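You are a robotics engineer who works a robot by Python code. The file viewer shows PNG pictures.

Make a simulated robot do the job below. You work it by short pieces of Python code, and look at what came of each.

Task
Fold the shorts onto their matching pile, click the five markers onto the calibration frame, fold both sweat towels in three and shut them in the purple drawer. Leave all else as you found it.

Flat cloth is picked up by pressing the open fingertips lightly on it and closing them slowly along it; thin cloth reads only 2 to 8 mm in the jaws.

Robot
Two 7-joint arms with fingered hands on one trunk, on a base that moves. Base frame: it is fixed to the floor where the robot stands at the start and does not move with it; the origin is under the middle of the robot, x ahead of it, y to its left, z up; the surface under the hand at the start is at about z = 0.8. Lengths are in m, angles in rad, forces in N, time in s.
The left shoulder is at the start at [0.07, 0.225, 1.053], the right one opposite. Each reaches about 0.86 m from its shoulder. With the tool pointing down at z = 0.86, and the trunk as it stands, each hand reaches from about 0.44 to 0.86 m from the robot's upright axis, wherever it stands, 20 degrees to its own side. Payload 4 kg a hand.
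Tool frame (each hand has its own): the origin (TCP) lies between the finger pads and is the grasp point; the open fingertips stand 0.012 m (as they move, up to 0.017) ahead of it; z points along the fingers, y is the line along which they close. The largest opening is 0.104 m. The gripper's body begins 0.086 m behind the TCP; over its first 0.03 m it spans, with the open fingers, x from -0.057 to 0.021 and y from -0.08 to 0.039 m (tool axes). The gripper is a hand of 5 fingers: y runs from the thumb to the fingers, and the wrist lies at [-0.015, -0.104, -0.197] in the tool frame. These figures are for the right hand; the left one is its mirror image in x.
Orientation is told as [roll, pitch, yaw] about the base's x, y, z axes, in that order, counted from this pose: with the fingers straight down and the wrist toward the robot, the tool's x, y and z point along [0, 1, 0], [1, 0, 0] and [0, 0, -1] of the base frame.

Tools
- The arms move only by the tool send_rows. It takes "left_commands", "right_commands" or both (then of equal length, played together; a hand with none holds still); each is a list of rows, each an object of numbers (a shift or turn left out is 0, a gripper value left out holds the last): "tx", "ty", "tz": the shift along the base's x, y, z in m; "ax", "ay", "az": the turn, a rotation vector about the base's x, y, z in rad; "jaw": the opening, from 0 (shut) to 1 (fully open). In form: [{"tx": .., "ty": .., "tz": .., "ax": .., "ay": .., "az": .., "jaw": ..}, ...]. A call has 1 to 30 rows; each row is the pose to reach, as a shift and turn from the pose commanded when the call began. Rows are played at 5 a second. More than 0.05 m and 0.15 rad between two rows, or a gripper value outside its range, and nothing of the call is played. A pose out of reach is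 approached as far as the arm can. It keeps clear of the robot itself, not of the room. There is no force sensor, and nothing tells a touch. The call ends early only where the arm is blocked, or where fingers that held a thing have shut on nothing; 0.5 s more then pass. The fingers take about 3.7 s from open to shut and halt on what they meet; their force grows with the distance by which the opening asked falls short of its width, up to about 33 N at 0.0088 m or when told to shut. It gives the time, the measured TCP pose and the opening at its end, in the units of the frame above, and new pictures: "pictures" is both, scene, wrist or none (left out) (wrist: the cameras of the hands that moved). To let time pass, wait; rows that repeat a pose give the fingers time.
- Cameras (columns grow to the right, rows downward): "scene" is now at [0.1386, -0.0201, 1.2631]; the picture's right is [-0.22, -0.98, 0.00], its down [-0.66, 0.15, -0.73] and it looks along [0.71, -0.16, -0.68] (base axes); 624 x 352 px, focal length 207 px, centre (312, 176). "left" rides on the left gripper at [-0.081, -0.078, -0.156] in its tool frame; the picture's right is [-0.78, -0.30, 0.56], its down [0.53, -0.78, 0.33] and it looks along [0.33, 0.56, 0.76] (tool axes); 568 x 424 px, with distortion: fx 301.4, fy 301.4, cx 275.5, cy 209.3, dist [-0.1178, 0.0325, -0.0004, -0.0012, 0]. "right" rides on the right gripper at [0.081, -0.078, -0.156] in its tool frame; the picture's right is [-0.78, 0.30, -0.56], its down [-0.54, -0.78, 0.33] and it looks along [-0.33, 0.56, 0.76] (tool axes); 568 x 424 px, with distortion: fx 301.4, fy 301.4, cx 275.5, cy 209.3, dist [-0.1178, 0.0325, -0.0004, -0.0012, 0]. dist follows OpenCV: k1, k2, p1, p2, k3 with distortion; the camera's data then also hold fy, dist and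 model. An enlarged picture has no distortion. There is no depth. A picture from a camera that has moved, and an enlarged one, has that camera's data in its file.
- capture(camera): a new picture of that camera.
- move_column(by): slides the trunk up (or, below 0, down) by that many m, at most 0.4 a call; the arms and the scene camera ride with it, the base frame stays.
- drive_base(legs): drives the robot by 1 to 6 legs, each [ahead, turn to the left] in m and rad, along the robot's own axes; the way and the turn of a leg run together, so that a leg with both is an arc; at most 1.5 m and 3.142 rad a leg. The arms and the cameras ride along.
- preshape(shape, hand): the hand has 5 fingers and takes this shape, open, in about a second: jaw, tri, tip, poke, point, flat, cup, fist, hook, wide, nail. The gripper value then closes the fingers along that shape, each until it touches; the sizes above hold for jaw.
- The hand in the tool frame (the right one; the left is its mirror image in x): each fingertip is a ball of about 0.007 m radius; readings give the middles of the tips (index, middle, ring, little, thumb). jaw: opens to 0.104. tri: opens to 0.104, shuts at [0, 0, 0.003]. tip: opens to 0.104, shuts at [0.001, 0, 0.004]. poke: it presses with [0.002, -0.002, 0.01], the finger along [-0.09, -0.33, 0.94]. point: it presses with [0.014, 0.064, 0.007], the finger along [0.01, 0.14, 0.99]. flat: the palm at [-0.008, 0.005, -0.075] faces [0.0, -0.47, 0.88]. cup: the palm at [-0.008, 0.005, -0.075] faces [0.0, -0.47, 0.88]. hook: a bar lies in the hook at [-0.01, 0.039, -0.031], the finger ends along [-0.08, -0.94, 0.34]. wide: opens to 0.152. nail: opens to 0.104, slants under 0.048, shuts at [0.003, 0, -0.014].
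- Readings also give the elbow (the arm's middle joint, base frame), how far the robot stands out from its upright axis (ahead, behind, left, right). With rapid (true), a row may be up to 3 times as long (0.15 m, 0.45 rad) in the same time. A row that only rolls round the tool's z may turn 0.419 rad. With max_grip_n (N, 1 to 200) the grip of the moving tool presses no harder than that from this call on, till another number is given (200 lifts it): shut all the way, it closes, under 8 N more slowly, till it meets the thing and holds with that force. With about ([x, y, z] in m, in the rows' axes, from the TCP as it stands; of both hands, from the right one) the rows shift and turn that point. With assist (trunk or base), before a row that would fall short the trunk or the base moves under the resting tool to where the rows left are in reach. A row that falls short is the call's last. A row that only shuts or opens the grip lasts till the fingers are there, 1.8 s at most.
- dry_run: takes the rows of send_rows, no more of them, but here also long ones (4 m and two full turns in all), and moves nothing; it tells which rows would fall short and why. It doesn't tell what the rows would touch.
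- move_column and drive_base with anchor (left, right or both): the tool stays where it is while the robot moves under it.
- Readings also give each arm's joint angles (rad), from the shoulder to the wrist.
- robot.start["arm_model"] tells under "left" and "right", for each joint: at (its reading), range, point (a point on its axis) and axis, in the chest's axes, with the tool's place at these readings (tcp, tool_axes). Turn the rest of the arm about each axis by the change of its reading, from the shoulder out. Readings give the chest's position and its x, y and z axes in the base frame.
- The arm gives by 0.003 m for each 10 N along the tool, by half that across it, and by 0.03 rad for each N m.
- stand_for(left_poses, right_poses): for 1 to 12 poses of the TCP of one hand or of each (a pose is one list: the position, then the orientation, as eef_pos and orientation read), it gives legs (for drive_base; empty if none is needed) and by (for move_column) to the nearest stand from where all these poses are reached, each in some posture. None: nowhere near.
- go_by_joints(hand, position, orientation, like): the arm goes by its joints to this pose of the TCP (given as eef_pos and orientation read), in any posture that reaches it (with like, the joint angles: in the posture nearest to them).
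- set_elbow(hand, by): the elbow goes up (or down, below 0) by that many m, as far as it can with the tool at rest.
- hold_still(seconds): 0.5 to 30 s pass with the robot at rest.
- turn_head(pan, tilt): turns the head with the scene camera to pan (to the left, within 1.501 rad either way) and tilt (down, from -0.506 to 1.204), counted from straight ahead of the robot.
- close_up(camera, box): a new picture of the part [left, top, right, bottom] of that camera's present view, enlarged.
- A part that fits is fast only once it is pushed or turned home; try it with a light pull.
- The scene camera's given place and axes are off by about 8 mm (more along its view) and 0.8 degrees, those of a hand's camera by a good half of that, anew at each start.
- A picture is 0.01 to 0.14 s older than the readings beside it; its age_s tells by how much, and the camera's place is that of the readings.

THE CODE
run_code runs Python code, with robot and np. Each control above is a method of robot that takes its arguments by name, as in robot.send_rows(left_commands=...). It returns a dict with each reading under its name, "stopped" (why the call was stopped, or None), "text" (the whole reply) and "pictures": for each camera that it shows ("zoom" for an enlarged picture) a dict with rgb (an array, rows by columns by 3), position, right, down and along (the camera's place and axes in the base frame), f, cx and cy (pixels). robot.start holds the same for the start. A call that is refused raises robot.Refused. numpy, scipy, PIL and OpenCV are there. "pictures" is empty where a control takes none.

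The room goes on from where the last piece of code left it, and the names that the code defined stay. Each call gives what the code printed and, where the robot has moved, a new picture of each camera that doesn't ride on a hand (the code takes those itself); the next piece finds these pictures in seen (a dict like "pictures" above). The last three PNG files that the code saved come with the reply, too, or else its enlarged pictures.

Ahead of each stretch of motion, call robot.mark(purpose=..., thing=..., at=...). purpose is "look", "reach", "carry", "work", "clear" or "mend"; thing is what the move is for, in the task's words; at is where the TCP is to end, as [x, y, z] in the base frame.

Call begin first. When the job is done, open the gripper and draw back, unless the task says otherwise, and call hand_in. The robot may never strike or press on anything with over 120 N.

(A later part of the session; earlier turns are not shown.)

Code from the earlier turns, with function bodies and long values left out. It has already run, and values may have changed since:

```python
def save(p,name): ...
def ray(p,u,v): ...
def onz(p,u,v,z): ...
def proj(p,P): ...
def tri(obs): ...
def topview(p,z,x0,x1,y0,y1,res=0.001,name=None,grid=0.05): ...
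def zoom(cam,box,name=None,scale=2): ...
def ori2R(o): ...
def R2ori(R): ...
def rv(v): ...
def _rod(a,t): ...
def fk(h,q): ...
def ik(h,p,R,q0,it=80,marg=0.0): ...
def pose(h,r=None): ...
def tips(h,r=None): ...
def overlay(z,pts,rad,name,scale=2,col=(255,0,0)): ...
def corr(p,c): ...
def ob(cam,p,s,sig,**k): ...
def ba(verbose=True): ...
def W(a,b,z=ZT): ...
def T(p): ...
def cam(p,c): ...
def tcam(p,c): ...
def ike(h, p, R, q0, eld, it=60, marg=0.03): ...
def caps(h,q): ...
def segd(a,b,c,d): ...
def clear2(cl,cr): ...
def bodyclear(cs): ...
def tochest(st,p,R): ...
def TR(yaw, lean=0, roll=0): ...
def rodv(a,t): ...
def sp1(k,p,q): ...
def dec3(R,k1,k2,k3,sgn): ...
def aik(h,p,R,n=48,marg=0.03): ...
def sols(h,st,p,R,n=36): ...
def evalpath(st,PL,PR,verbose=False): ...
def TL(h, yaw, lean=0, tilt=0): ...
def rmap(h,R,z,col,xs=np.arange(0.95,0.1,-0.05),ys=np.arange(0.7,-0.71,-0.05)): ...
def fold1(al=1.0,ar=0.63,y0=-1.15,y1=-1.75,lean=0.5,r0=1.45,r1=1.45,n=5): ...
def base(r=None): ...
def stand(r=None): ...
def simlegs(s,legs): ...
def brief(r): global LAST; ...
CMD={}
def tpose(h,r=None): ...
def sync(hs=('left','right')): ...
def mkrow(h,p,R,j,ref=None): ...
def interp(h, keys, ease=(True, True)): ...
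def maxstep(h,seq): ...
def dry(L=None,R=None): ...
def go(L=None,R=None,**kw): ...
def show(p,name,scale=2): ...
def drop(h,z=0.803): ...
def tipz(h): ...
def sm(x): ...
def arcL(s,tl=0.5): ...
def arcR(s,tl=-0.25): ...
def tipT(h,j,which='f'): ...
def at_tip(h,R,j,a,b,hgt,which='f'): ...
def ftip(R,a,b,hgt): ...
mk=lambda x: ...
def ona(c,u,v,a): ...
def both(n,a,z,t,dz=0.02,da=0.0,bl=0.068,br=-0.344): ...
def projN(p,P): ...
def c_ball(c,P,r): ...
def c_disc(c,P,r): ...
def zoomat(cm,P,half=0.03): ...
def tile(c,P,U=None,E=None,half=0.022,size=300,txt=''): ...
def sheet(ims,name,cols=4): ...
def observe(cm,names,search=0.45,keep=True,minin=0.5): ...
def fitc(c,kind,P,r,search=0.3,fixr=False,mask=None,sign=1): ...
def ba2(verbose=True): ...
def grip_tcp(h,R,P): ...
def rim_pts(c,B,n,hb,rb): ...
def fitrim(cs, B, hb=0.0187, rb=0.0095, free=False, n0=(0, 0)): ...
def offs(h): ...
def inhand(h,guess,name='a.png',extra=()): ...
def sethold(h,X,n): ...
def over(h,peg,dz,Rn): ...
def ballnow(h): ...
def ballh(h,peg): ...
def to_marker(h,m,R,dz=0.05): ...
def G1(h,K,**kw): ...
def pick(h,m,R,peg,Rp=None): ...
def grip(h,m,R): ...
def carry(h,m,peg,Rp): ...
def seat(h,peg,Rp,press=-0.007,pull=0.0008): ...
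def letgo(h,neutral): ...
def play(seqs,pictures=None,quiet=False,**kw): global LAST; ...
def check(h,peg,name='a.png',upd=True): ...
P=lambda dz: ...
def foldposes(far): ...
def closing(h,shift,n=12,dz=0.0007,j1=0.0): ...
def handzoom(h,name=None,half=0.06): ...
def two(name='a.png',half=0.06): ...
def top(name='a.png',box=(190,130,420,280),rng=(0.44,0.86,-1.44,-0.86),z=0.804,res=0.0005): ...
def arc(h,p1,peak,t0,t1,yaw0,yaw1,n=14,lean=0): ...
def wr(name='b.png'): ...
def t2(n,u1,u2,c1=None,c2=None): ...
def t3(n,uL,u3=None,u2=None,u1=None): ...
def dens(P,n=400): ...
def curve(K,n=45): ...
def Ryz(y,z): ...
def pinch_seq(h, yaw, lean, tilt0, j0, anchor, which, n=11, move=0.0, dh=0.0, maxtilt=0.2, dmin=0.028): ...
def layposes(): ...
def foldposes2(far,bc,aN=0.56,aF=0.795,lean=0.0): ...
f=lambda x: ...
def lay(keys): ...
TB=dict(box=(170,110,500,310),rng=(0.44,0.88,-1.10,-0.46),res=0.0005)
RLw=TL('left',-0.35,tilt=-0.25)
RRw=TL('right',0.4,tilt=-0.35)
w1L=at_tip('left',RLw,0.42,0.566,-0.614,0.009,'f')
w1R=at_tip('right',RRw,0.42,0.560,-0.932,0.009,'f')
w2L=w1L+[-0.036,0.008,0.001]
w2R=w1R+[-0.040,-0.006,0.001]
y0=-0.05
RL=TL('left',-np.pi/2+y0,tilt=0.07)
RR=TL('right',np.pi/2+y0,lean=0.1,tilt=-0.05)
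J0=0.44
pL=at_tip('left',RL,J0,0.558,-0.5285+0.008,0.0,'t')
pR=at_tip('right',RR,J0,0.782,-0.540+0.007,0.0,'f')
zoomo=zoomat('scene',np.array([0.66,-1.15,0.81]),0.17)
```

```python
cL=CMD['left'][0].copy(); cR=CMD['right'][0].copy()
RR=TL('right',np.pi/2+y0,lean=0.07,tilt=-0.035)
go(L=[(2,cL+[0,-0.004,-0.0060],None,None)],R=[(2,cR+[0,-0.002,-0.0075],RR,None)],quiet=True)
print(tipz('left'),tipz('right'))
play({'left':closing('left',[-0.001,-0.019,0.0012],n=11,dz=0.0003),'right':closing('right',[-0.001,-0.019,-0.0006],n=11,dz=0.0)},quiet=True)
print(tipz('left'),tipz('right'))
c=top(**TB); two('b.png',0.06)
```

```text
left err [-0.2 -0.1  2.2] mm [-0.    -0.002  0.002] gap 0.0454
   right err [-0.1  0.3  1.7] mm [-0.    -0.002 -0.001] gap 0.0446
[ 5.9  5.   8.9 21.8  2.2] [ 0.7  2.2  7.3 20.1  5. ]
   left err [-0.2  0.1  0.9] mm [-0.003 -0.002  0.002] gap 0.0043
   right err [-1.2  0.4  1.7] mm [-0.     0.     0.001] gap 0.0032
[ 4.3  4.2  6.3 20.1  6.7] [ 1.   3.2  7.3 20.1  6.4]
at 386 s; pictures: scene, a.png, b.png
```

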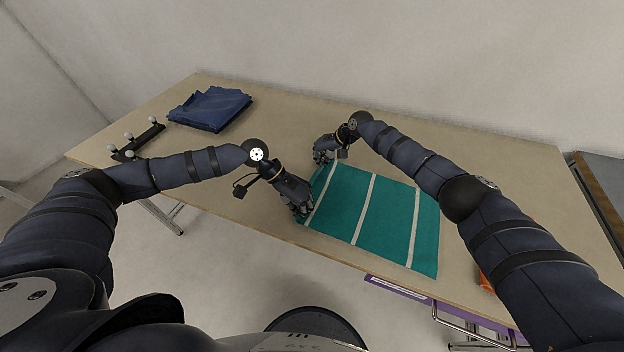

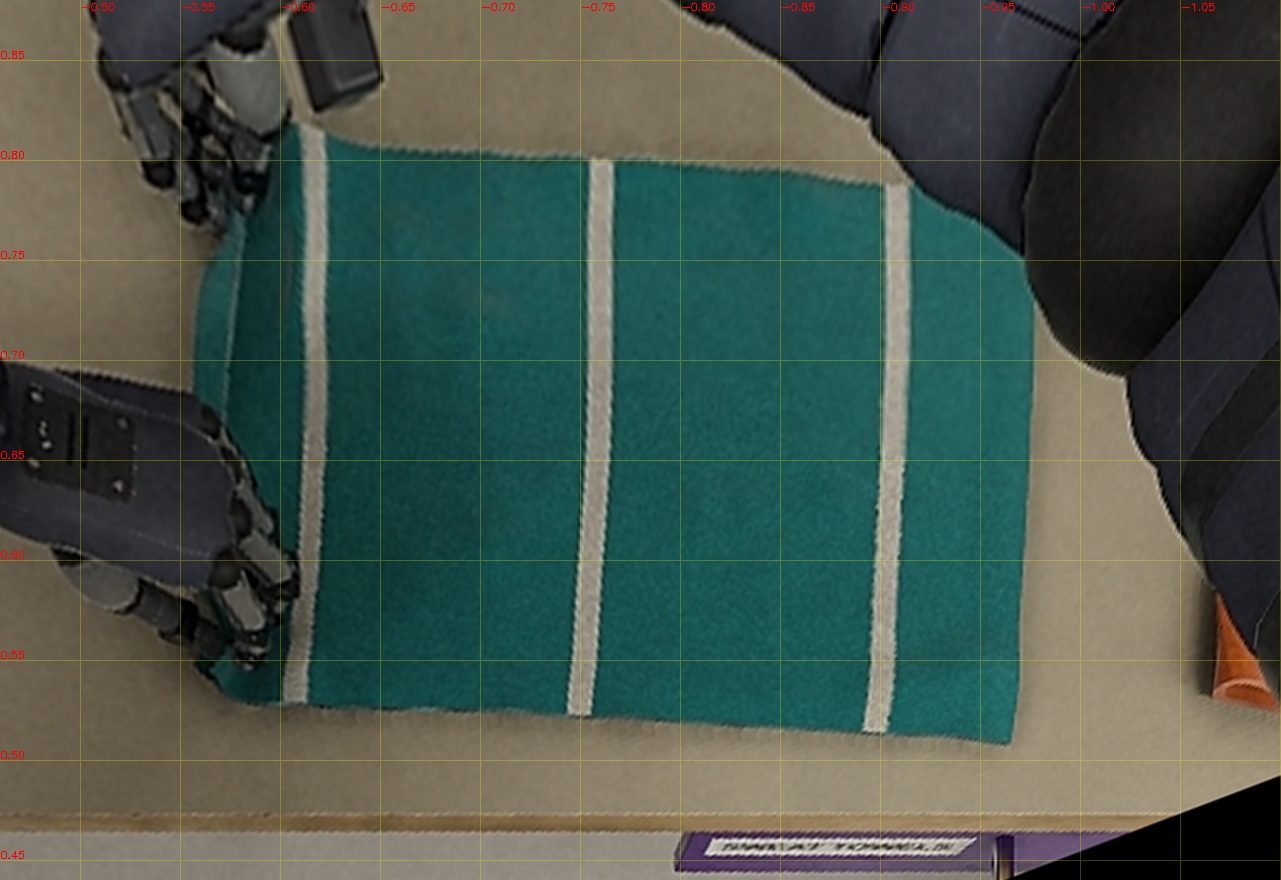

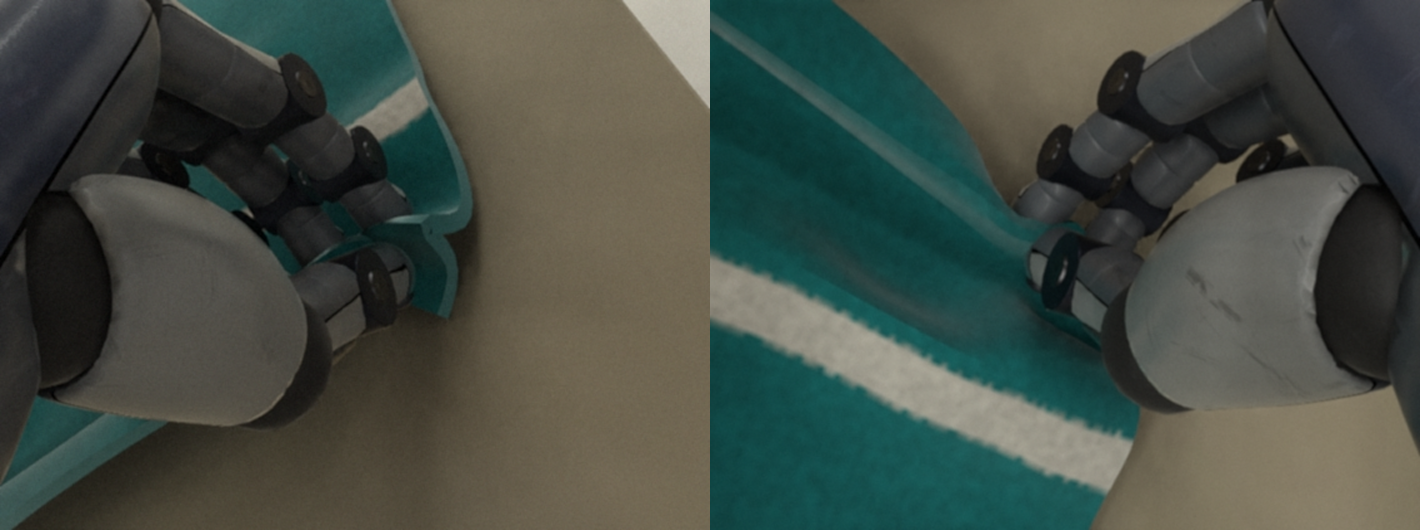

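```python
eL=np.array([0.546,-0.770,0.829]); eR=np.array([0.768,-0.780,0.829])
robot.mark(purpose='work',thing='teal sweat towel',at=W(*eL).tolist())
play({'left':arc('left',eL,0.078,0.07,-0.4,-np.pi/2+y0,-np.pi/2+y0,16),'right':arc('right',eR,0.078,-0.035,0.45,np.pi/2+y0,np.pi/2+y0,16,lean=0.05)})
print(tipz('left'),tipz('right'))
c=top(**TB); wr()
```

```text
t 390.1 stop None base [ 0.1592 -0.7622  0.165 ] col 0.115
 left [ 0.5462 -0.7707  0.829 ] ori [-0.003  0.396 -1.623] gap 0.0032 elbow [ 0.5  -0.45  1.07] q [ 1.26  0.14 -1.61  1.71  1.31 -1.3  -0.21]
 right [ 0.7678 -0.7802  0.8288] ori [-0.052 -0.449  1.541] gap 0.0029 elbow [ 0.5  -1.12  0.99] q [ 0.81  0.65 -0.91  1.26  2.   -0.96 -1.33]
left joints allow a turn about the tool's z of: [1.571, -2.094] right joints allow a turn about the tool's z of: [0.524, -1.92]
   left err [ 0.2 -0.7  0. ] mm [-0.004  0.003 -0.001] gap 0.0032
   right err [-0.2 -0.2 -0.2] mm [-0.     0.003 -0.002] gap 0.0029
[13.4 14.8 19.9 30.9 23.1] [22.4 23.3 24.5 37.1 22.5]
at 390 s; pictures: scene, a.png, b.png
```

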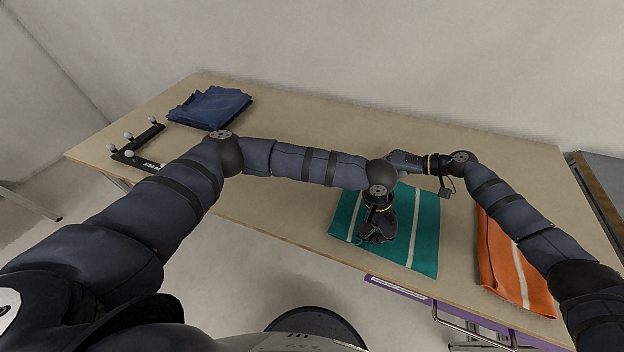

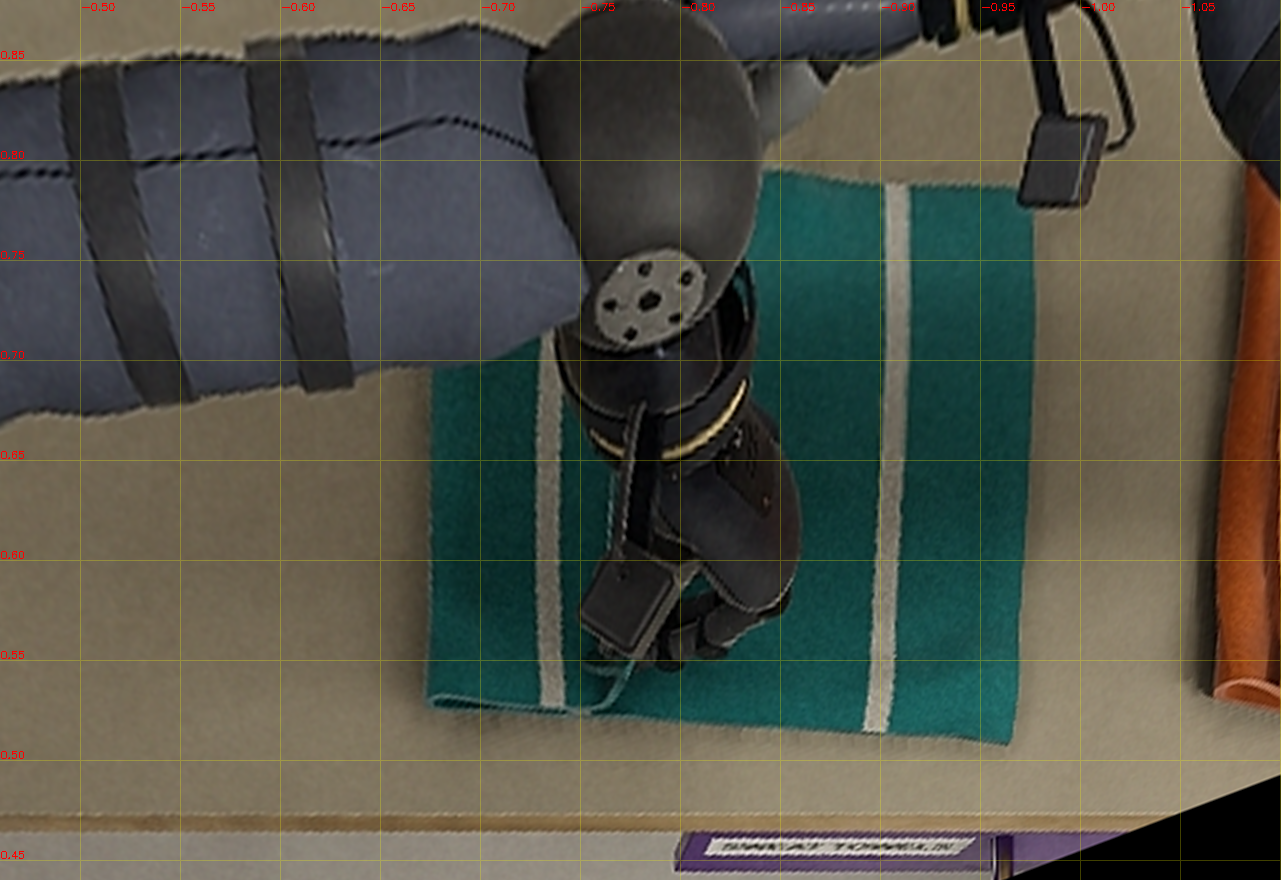

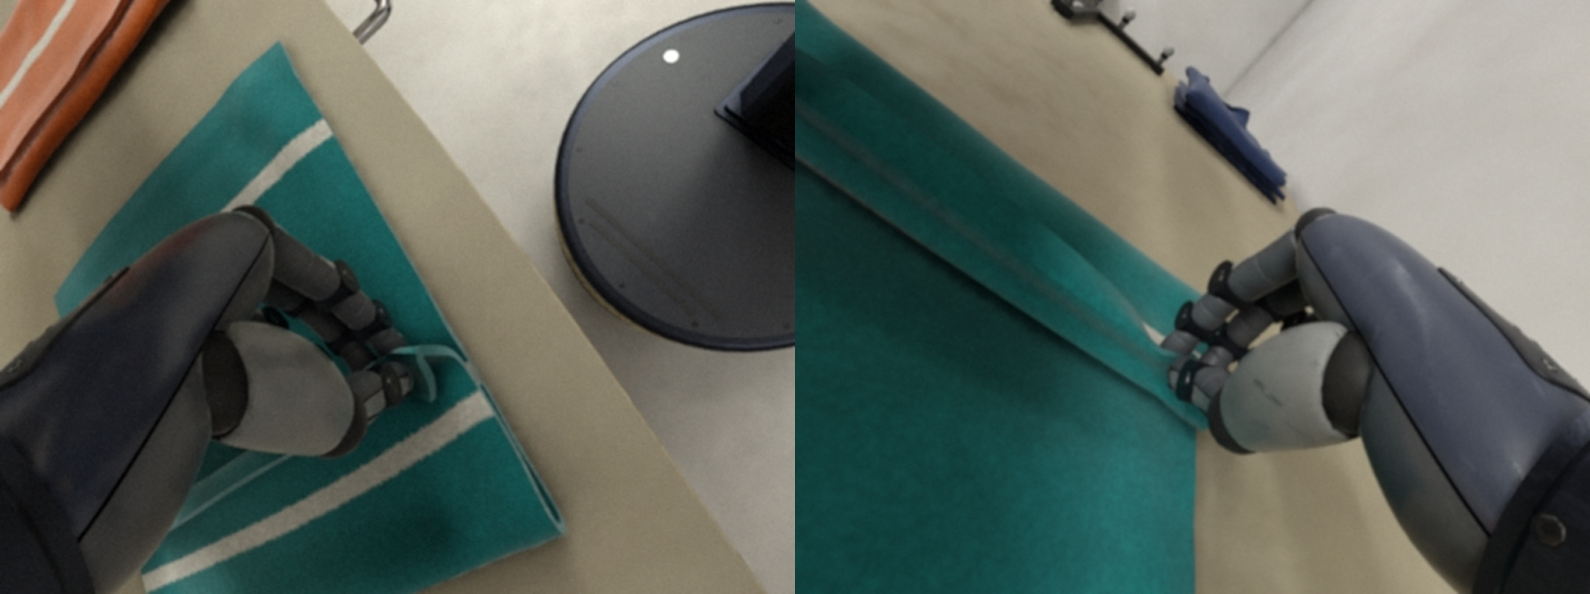

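```python
yl,yr=-np.pi/2+y0,np.pi/2+y0
RLb=TL('left',yl,tilt=0.3); RRb=TL('right',yr,tilt=-0.25)
k1L=at_tip('left',RLb,0.6,0.549,-0.753,0.016,'t'); k1R=at_tip('right',RRb,0.6,0.769,-0.763,0.0165,'f')
d=np.array([-0.05,-1,0])
k2L=k1L+0.047*d+[0,0,0.003]; k2R=k1R+0.047*d+[0,0,0.004]
robot.mark(purpose='work',thing='teal sweat towel',at=W(*k2L).tolist())
go(L=[(3,eL+[0,-0.002,0.002],None,0.17),(7,k1L,RLb,0.6),(5,k2L,None,None)],R=[(3,eR+[0,-0.002,0.0],None,0.17),(7,k1R,RRb,0.6),(5,k2R,None,None)],quiet=True)
print(tipz('left'),tipz('right'))
c=top(**TB); wr()
```

```text
left err [ 0.5 -0.1  0.1] mm [-0.    -0.004 -0.001] gap 0.0626
   right err [ 0.1 -0.2 -0.4] mm [ 0.002 -0.     0.003] gap 0.0626
[40.8 40.9 43.5 56.4 19. ] [20.9 20.6 24.  35.1 40.7]
at 394 s; pictures: scene, a.png, b.png
```

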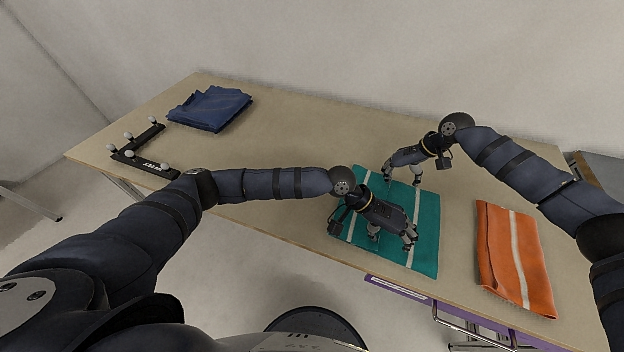

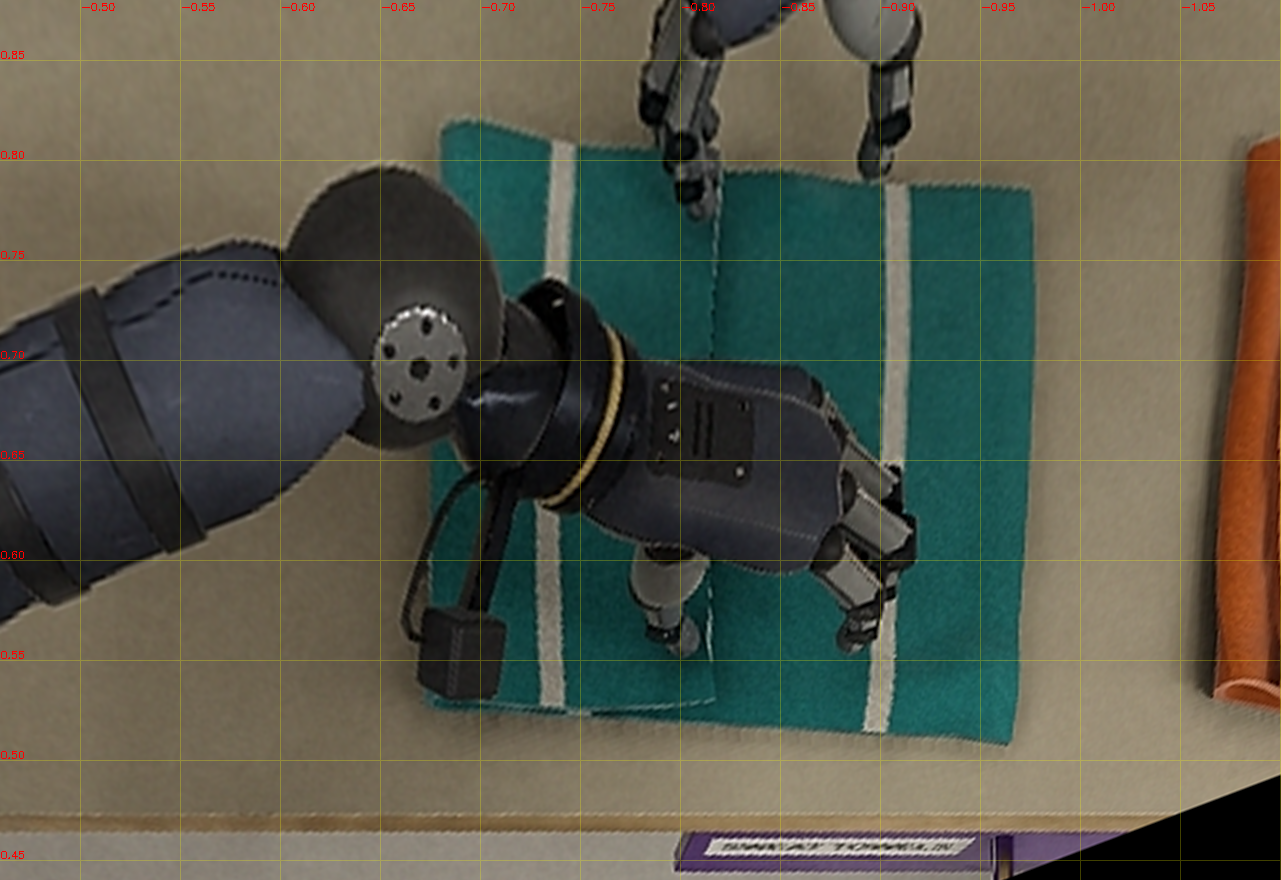

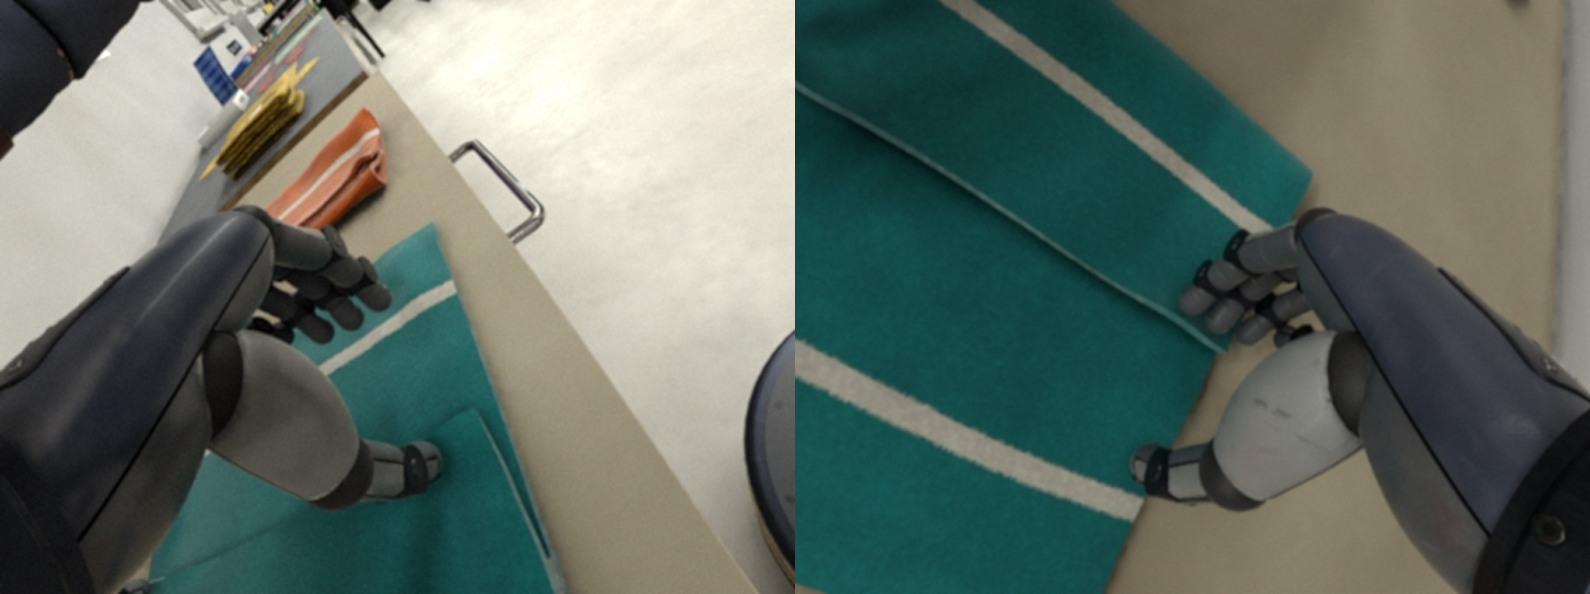

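```python
y0=-0.04
RL=TL('left',-np.pi/2+y0,tilt=-0.045); RR=TL('right',np.pi/2+y0,lean=0.03,tilt=0.075)
pL=at_tip('left',RL,J0,0.536,-0.967-0.006,0.0,'f'); pR=at_tip('right',RR,J0,0.757,-0.977-0.008,0.0,'t')
print(pL,pR)
robot.mark(purpose='reach',thing='teal sweat towel',at=W(*pL).tolist())
go(L=[(6,pL+[0,0.008,0.03],RL,J0),(3,pL+[0,0,0.006],None,None)],R=[(6,pR+[0,0.008,0.03],RR,J0),(3,pR+[0,0,0.006],None,None)])
print(tipz('left'),tipz('right'))
c=top(**TB); two('b.png',0.07)
```

```text
[ 0.5342 -0.9427  0.8124] [ 0.758  -0.9549  0.8123]
t 396.3 stop None base [ 0.1592 -0.7622  0.165 ] col 0.116
 left [ 0.5346 -0.9433  0.8186] ori [-0.005  0.045 -1.611] gap 0.0457 elbow [ 0.49 -0.54  1.03] q [ 1.11 -0.15 -1.57  1.44  1.25 -1.   -0.23]
 right [ 0.7585 -0.9553  0.8181] ori [-0.028 -0.075  1.529] gap 0.0472 elbow [ 0.48 -1.19  1.05] q [ 0.93  0.95 -1.06  1.31  1.91 -1.13 -1.28]
left joints allow a turn about the tool's z of: [0.698, -1.222] right joints allow a turn about the tool's z of: [3.84, -1.92]
   left err [ 0.4 -0.6  0.2] mm [0.    0.005 0.   ] gap 0.0457
   right err [ 0.4 -0.4 -0.2] mm [ 0.     0.002 -0.004] gap 0.0472
[ 6.3  6.5  8.8 21.6  9.7] [ 9.4  9.3 14.8 26.6  5.5]
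at 396 s; pictures: scene, a.png, b.png
```

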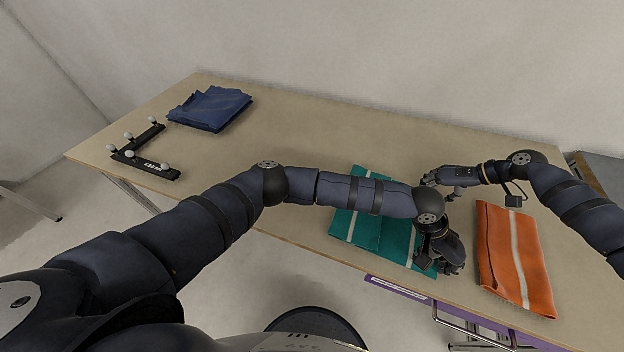

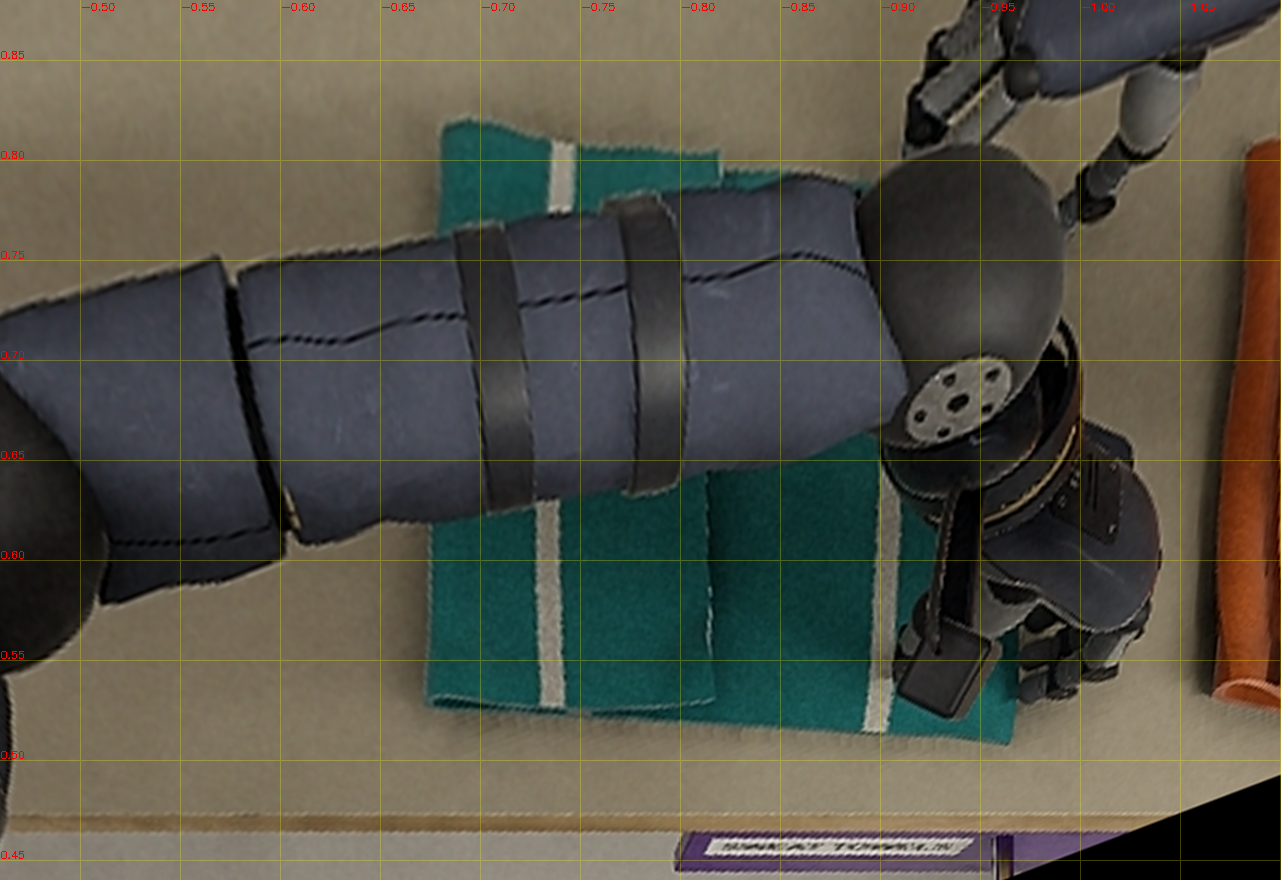

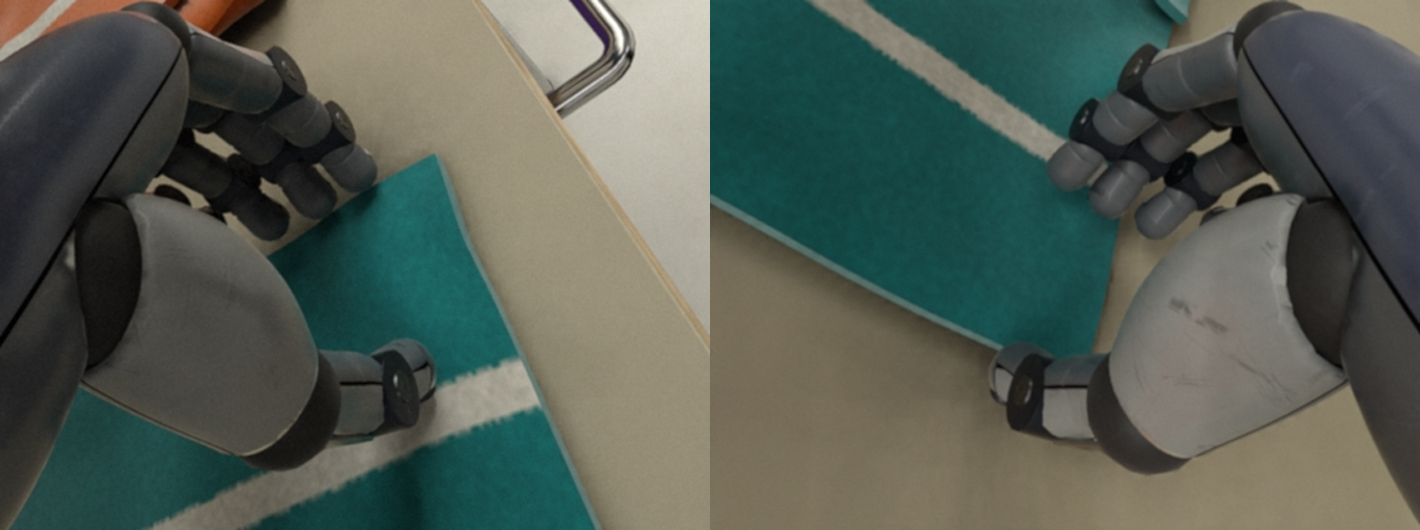

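```python
cL=CMD['left'][0].copy(); cR=CMD['right'][0].copy()
RR=TL('right',np.pi/2+y0,lean=0.02,tilt=0.062)
go(L=[(2,cL+[0,0,-0.0069],None,None)],R=[(2,cR+[0,-0.002,-0.0055],RR,None)],quiet=True)
print(tipz('left'),tipz('right'))
play({'left':closing('left',[0.001,0.019,-0.0008],n=11,dz=0.0),'right':closing('right',[0.001,0.019,0.001],n=11,dz=0.0002)},quiet=True)
print(tipz('left'),tipz('right'))
c=top(**TB); two('b.png',0.07)
```

```text
left err [ 0.2 -0.9  2.3] mm [-0.003  0.002 -0.   ] gap 0.0454
   right err [-0.2  0.   1.2] mm [ 0.001 -0.004 -0.003] gap 0.0475
[ 1.5  1.8  4.2 17.   4.8] [ 5.   4.8 10.3 22.   1.8]
   left err [ 0.5 -0.2  2.3] mm [-0.003  0.003 -0.   ] gap 0.0058
   right err [-1.3  0.4  0.2] mm [ 0.003 -0.003 -0.001] gap 0.0068
[ 1.1  2.5  3.9 17.5  7.9] [ 4.9  5.7  8.2 20.8  8.2]
at 400 s; pictures: scene, a.png, b.png
```

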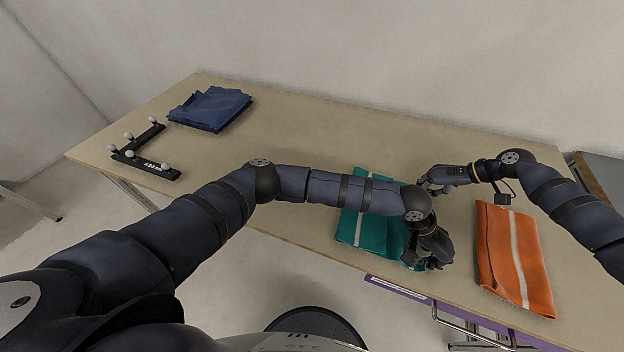

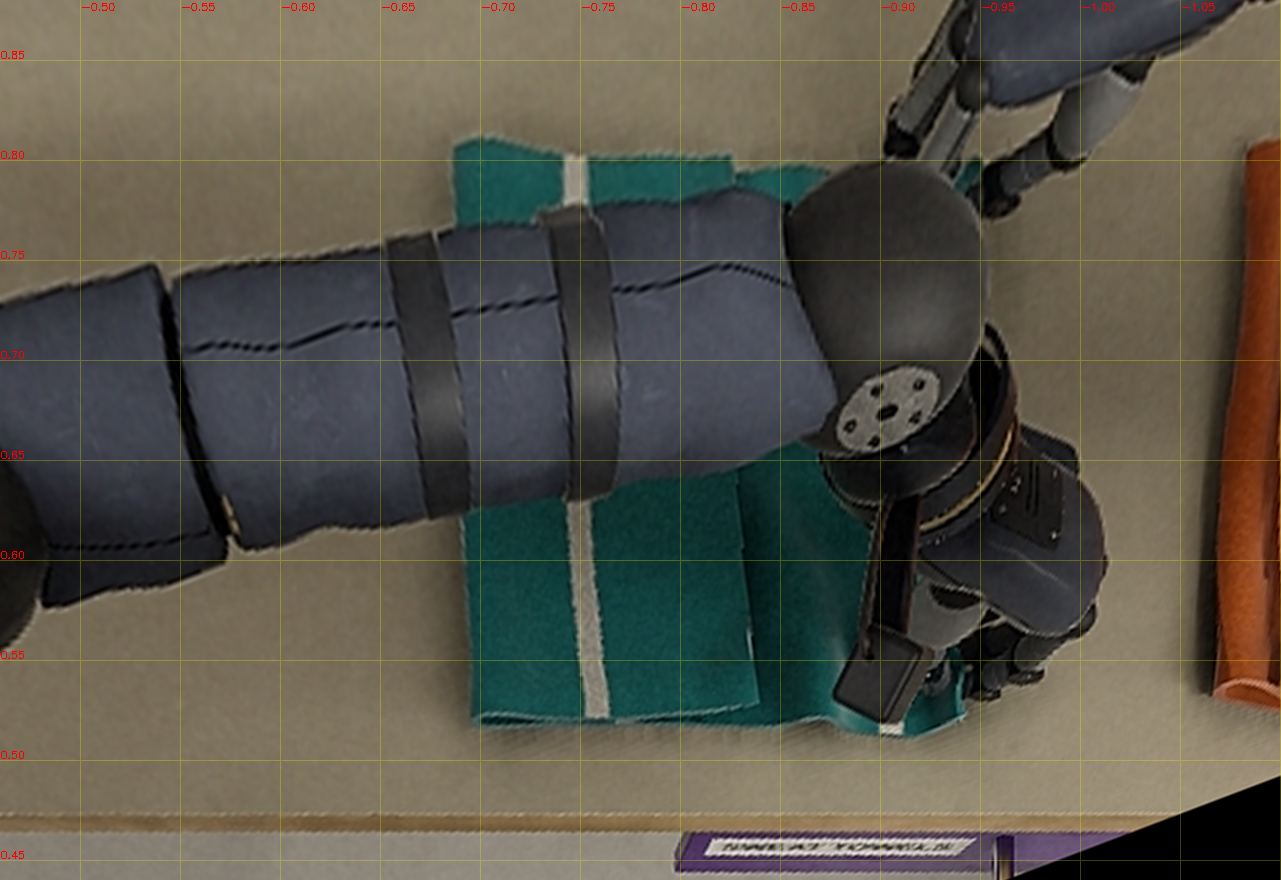

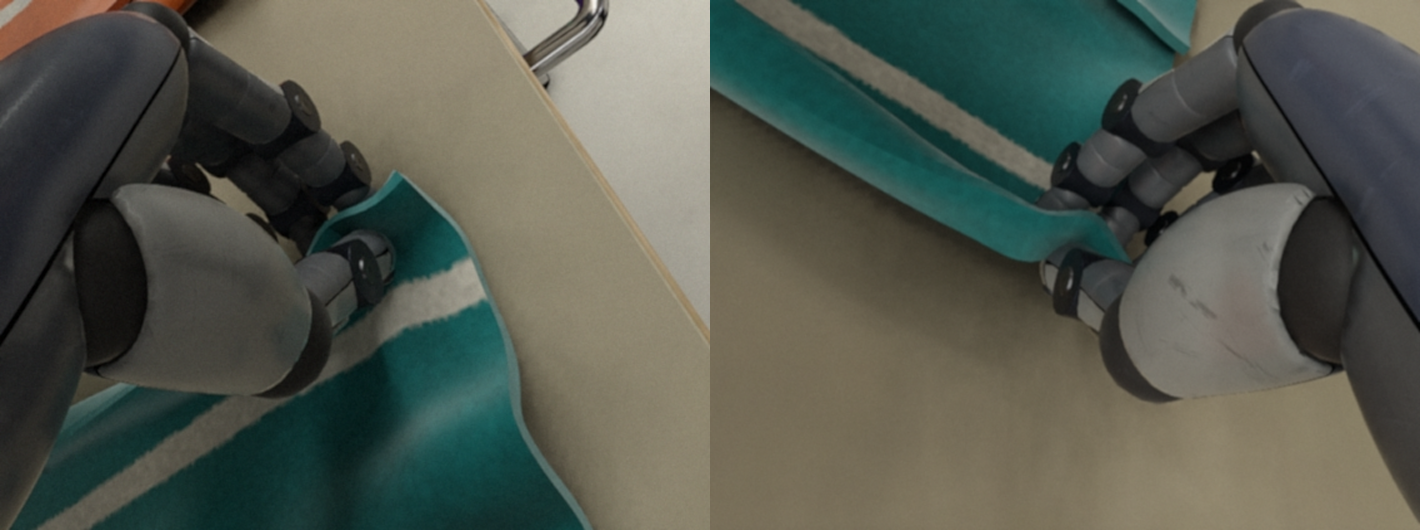

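```python
eL=np.array([0.543,-0.760,0.837]); eR=np.array([0.768,-0.746,0.837]); y1=0.035
robot.mark(purpose='work',thing='teal sweat towel',at=W(*eL).tolist())
play({'left':arc('left',eL,0.068,-0.045,0.45,-np.pi/2+y0,-np.pi/2+y1,16),'right':arc('right',eR,0.075,0.062,-0.35,np.pi/2+y0,np.pi/2+y1,16)})
print(tipz('left'),tipz('right'))
c=top(**TB); wr()
```

```text
t 404.1 stop None base [ 0.1592 -0.7622  0.165 ] col 0.116
 left [ 0.5442 -0.7591  0.8374] ori [ 0.005 -0.45  -1.539] gap 0.0036 elbow [ 0.37 -0.32  0.98] q [ 0.82  0.59 -1.29  1.86  1.7  -0.7  -0.9 ]
 right [ 0.7681 -0.7453  0.8366] ori [-0.     0.347  1.603] gap 0.0036 elbow [ 0.58 -1.01  1.08] q [ 1.27  0.35 -1.38  1.13  1.47 -1.3  -0.71]
left joints allow a turn about the tool's z of: [2.967, -2.269] right joints allow a turn about the tool's z of: [2.967, -0.698]
   left err [1.2 0.9 0.4] mm [ 0.    -0.004 -0.001] gap 0.0036
   right err [ 0.1  0.7 -0.4] mm [ 0.003  0.    -0.003] gap 0.0036
[32.2 31.7 32.6 43.7 32.6] [22.1 21.  28.3 38.5 30.1]
at 404 s; pictures: scene, a.png, b.png
```

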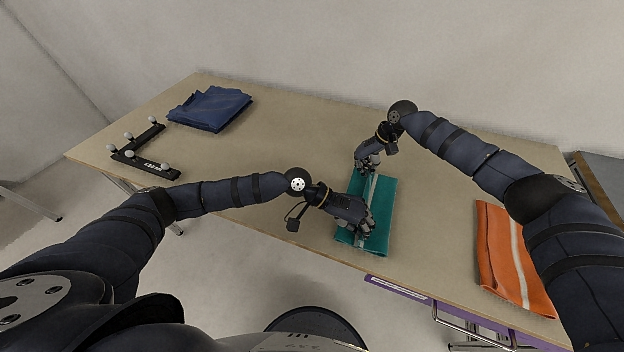

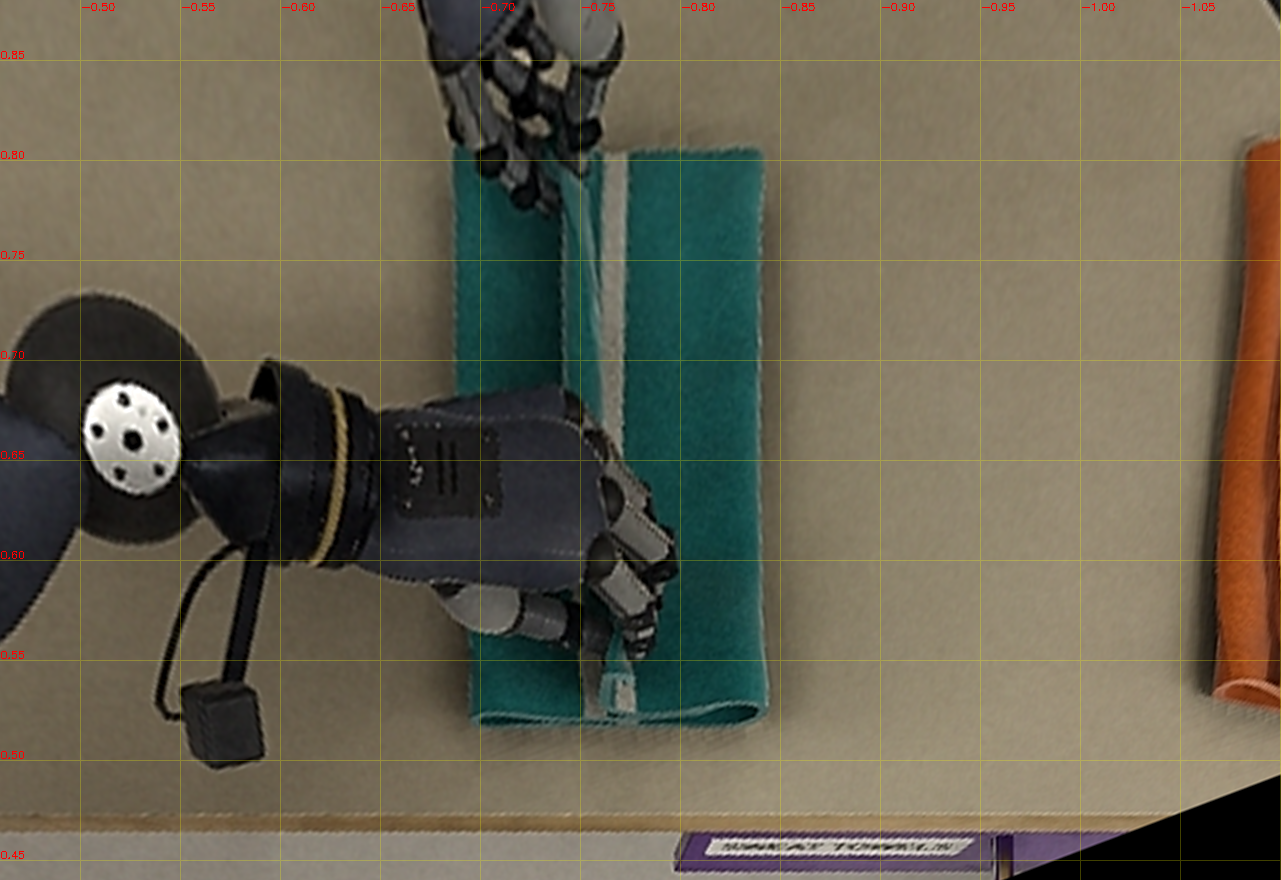

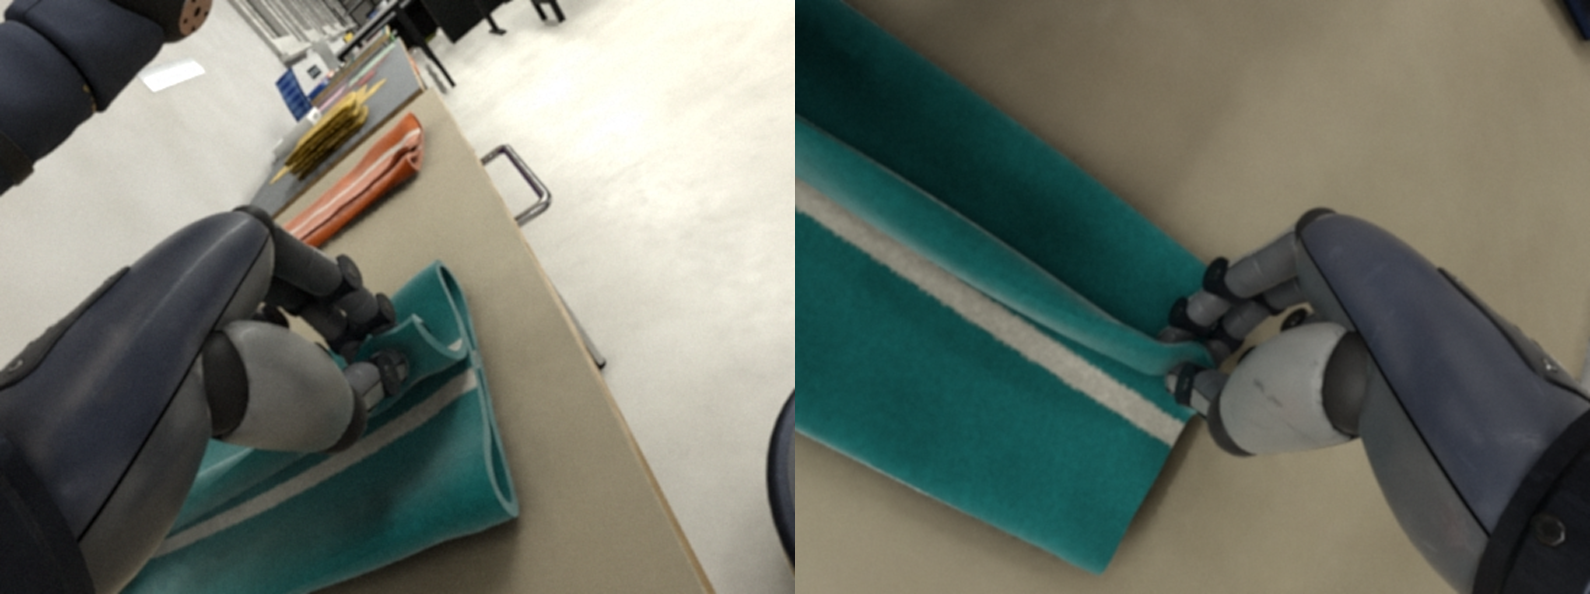

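```python
yl,yr=-np.pi/2+y1,np.pi/2+y1
RLb=TL('left',yl,tilt=-0.25); RRb=TL('right',yr,tilt=0.3)
k1L=at_tip('left',RLb,0.6,0.545,-0.776,0.0225,'f'); k1R=at_tip('right',RRb,0.6,0.768,-0.764,0.021,'t')
d=np.array([-0.035,1,0])
k2L=k1L+0.052*d+[0,0,0.004]; k2R=k1R+0.047*d+[0,0,0.003]
robot.mark(purpose='work',thing='teal sweat towel',at=W(*k2L).tolist())
go(L=[(3,eL+[0,0.002,0.0],None,0.17),(7,k1L,RLb,0.6),(5,k2L,None,None)],R=[(3,eR+[0,0.002,0.002],None,0.17),(7,k1R,RRb,0.6),(5,k2R,None,None)],quiet=True)
print(tipz('left'),tipz('right'))
c=top(**TB); wr()
zoomo=zoomat('scene',np.array([0.60,-1.15,0.81]),0.12); show(zoomo,'c.png')
```

```text
left err [-0.1 -0.3  0.5] mm [-0.006  0.004  0.003] gap 0.0616
   right err [ 0.7  0.3 -0.5] mm [-0.002 -0.     0.   ] gap 0.063
[27.8 27.2 30.2 42.1 46.6] [45.  45.  49.  60.9 23.3]
at 408 s; pictures: scene, a.png, b.png, c.png
```

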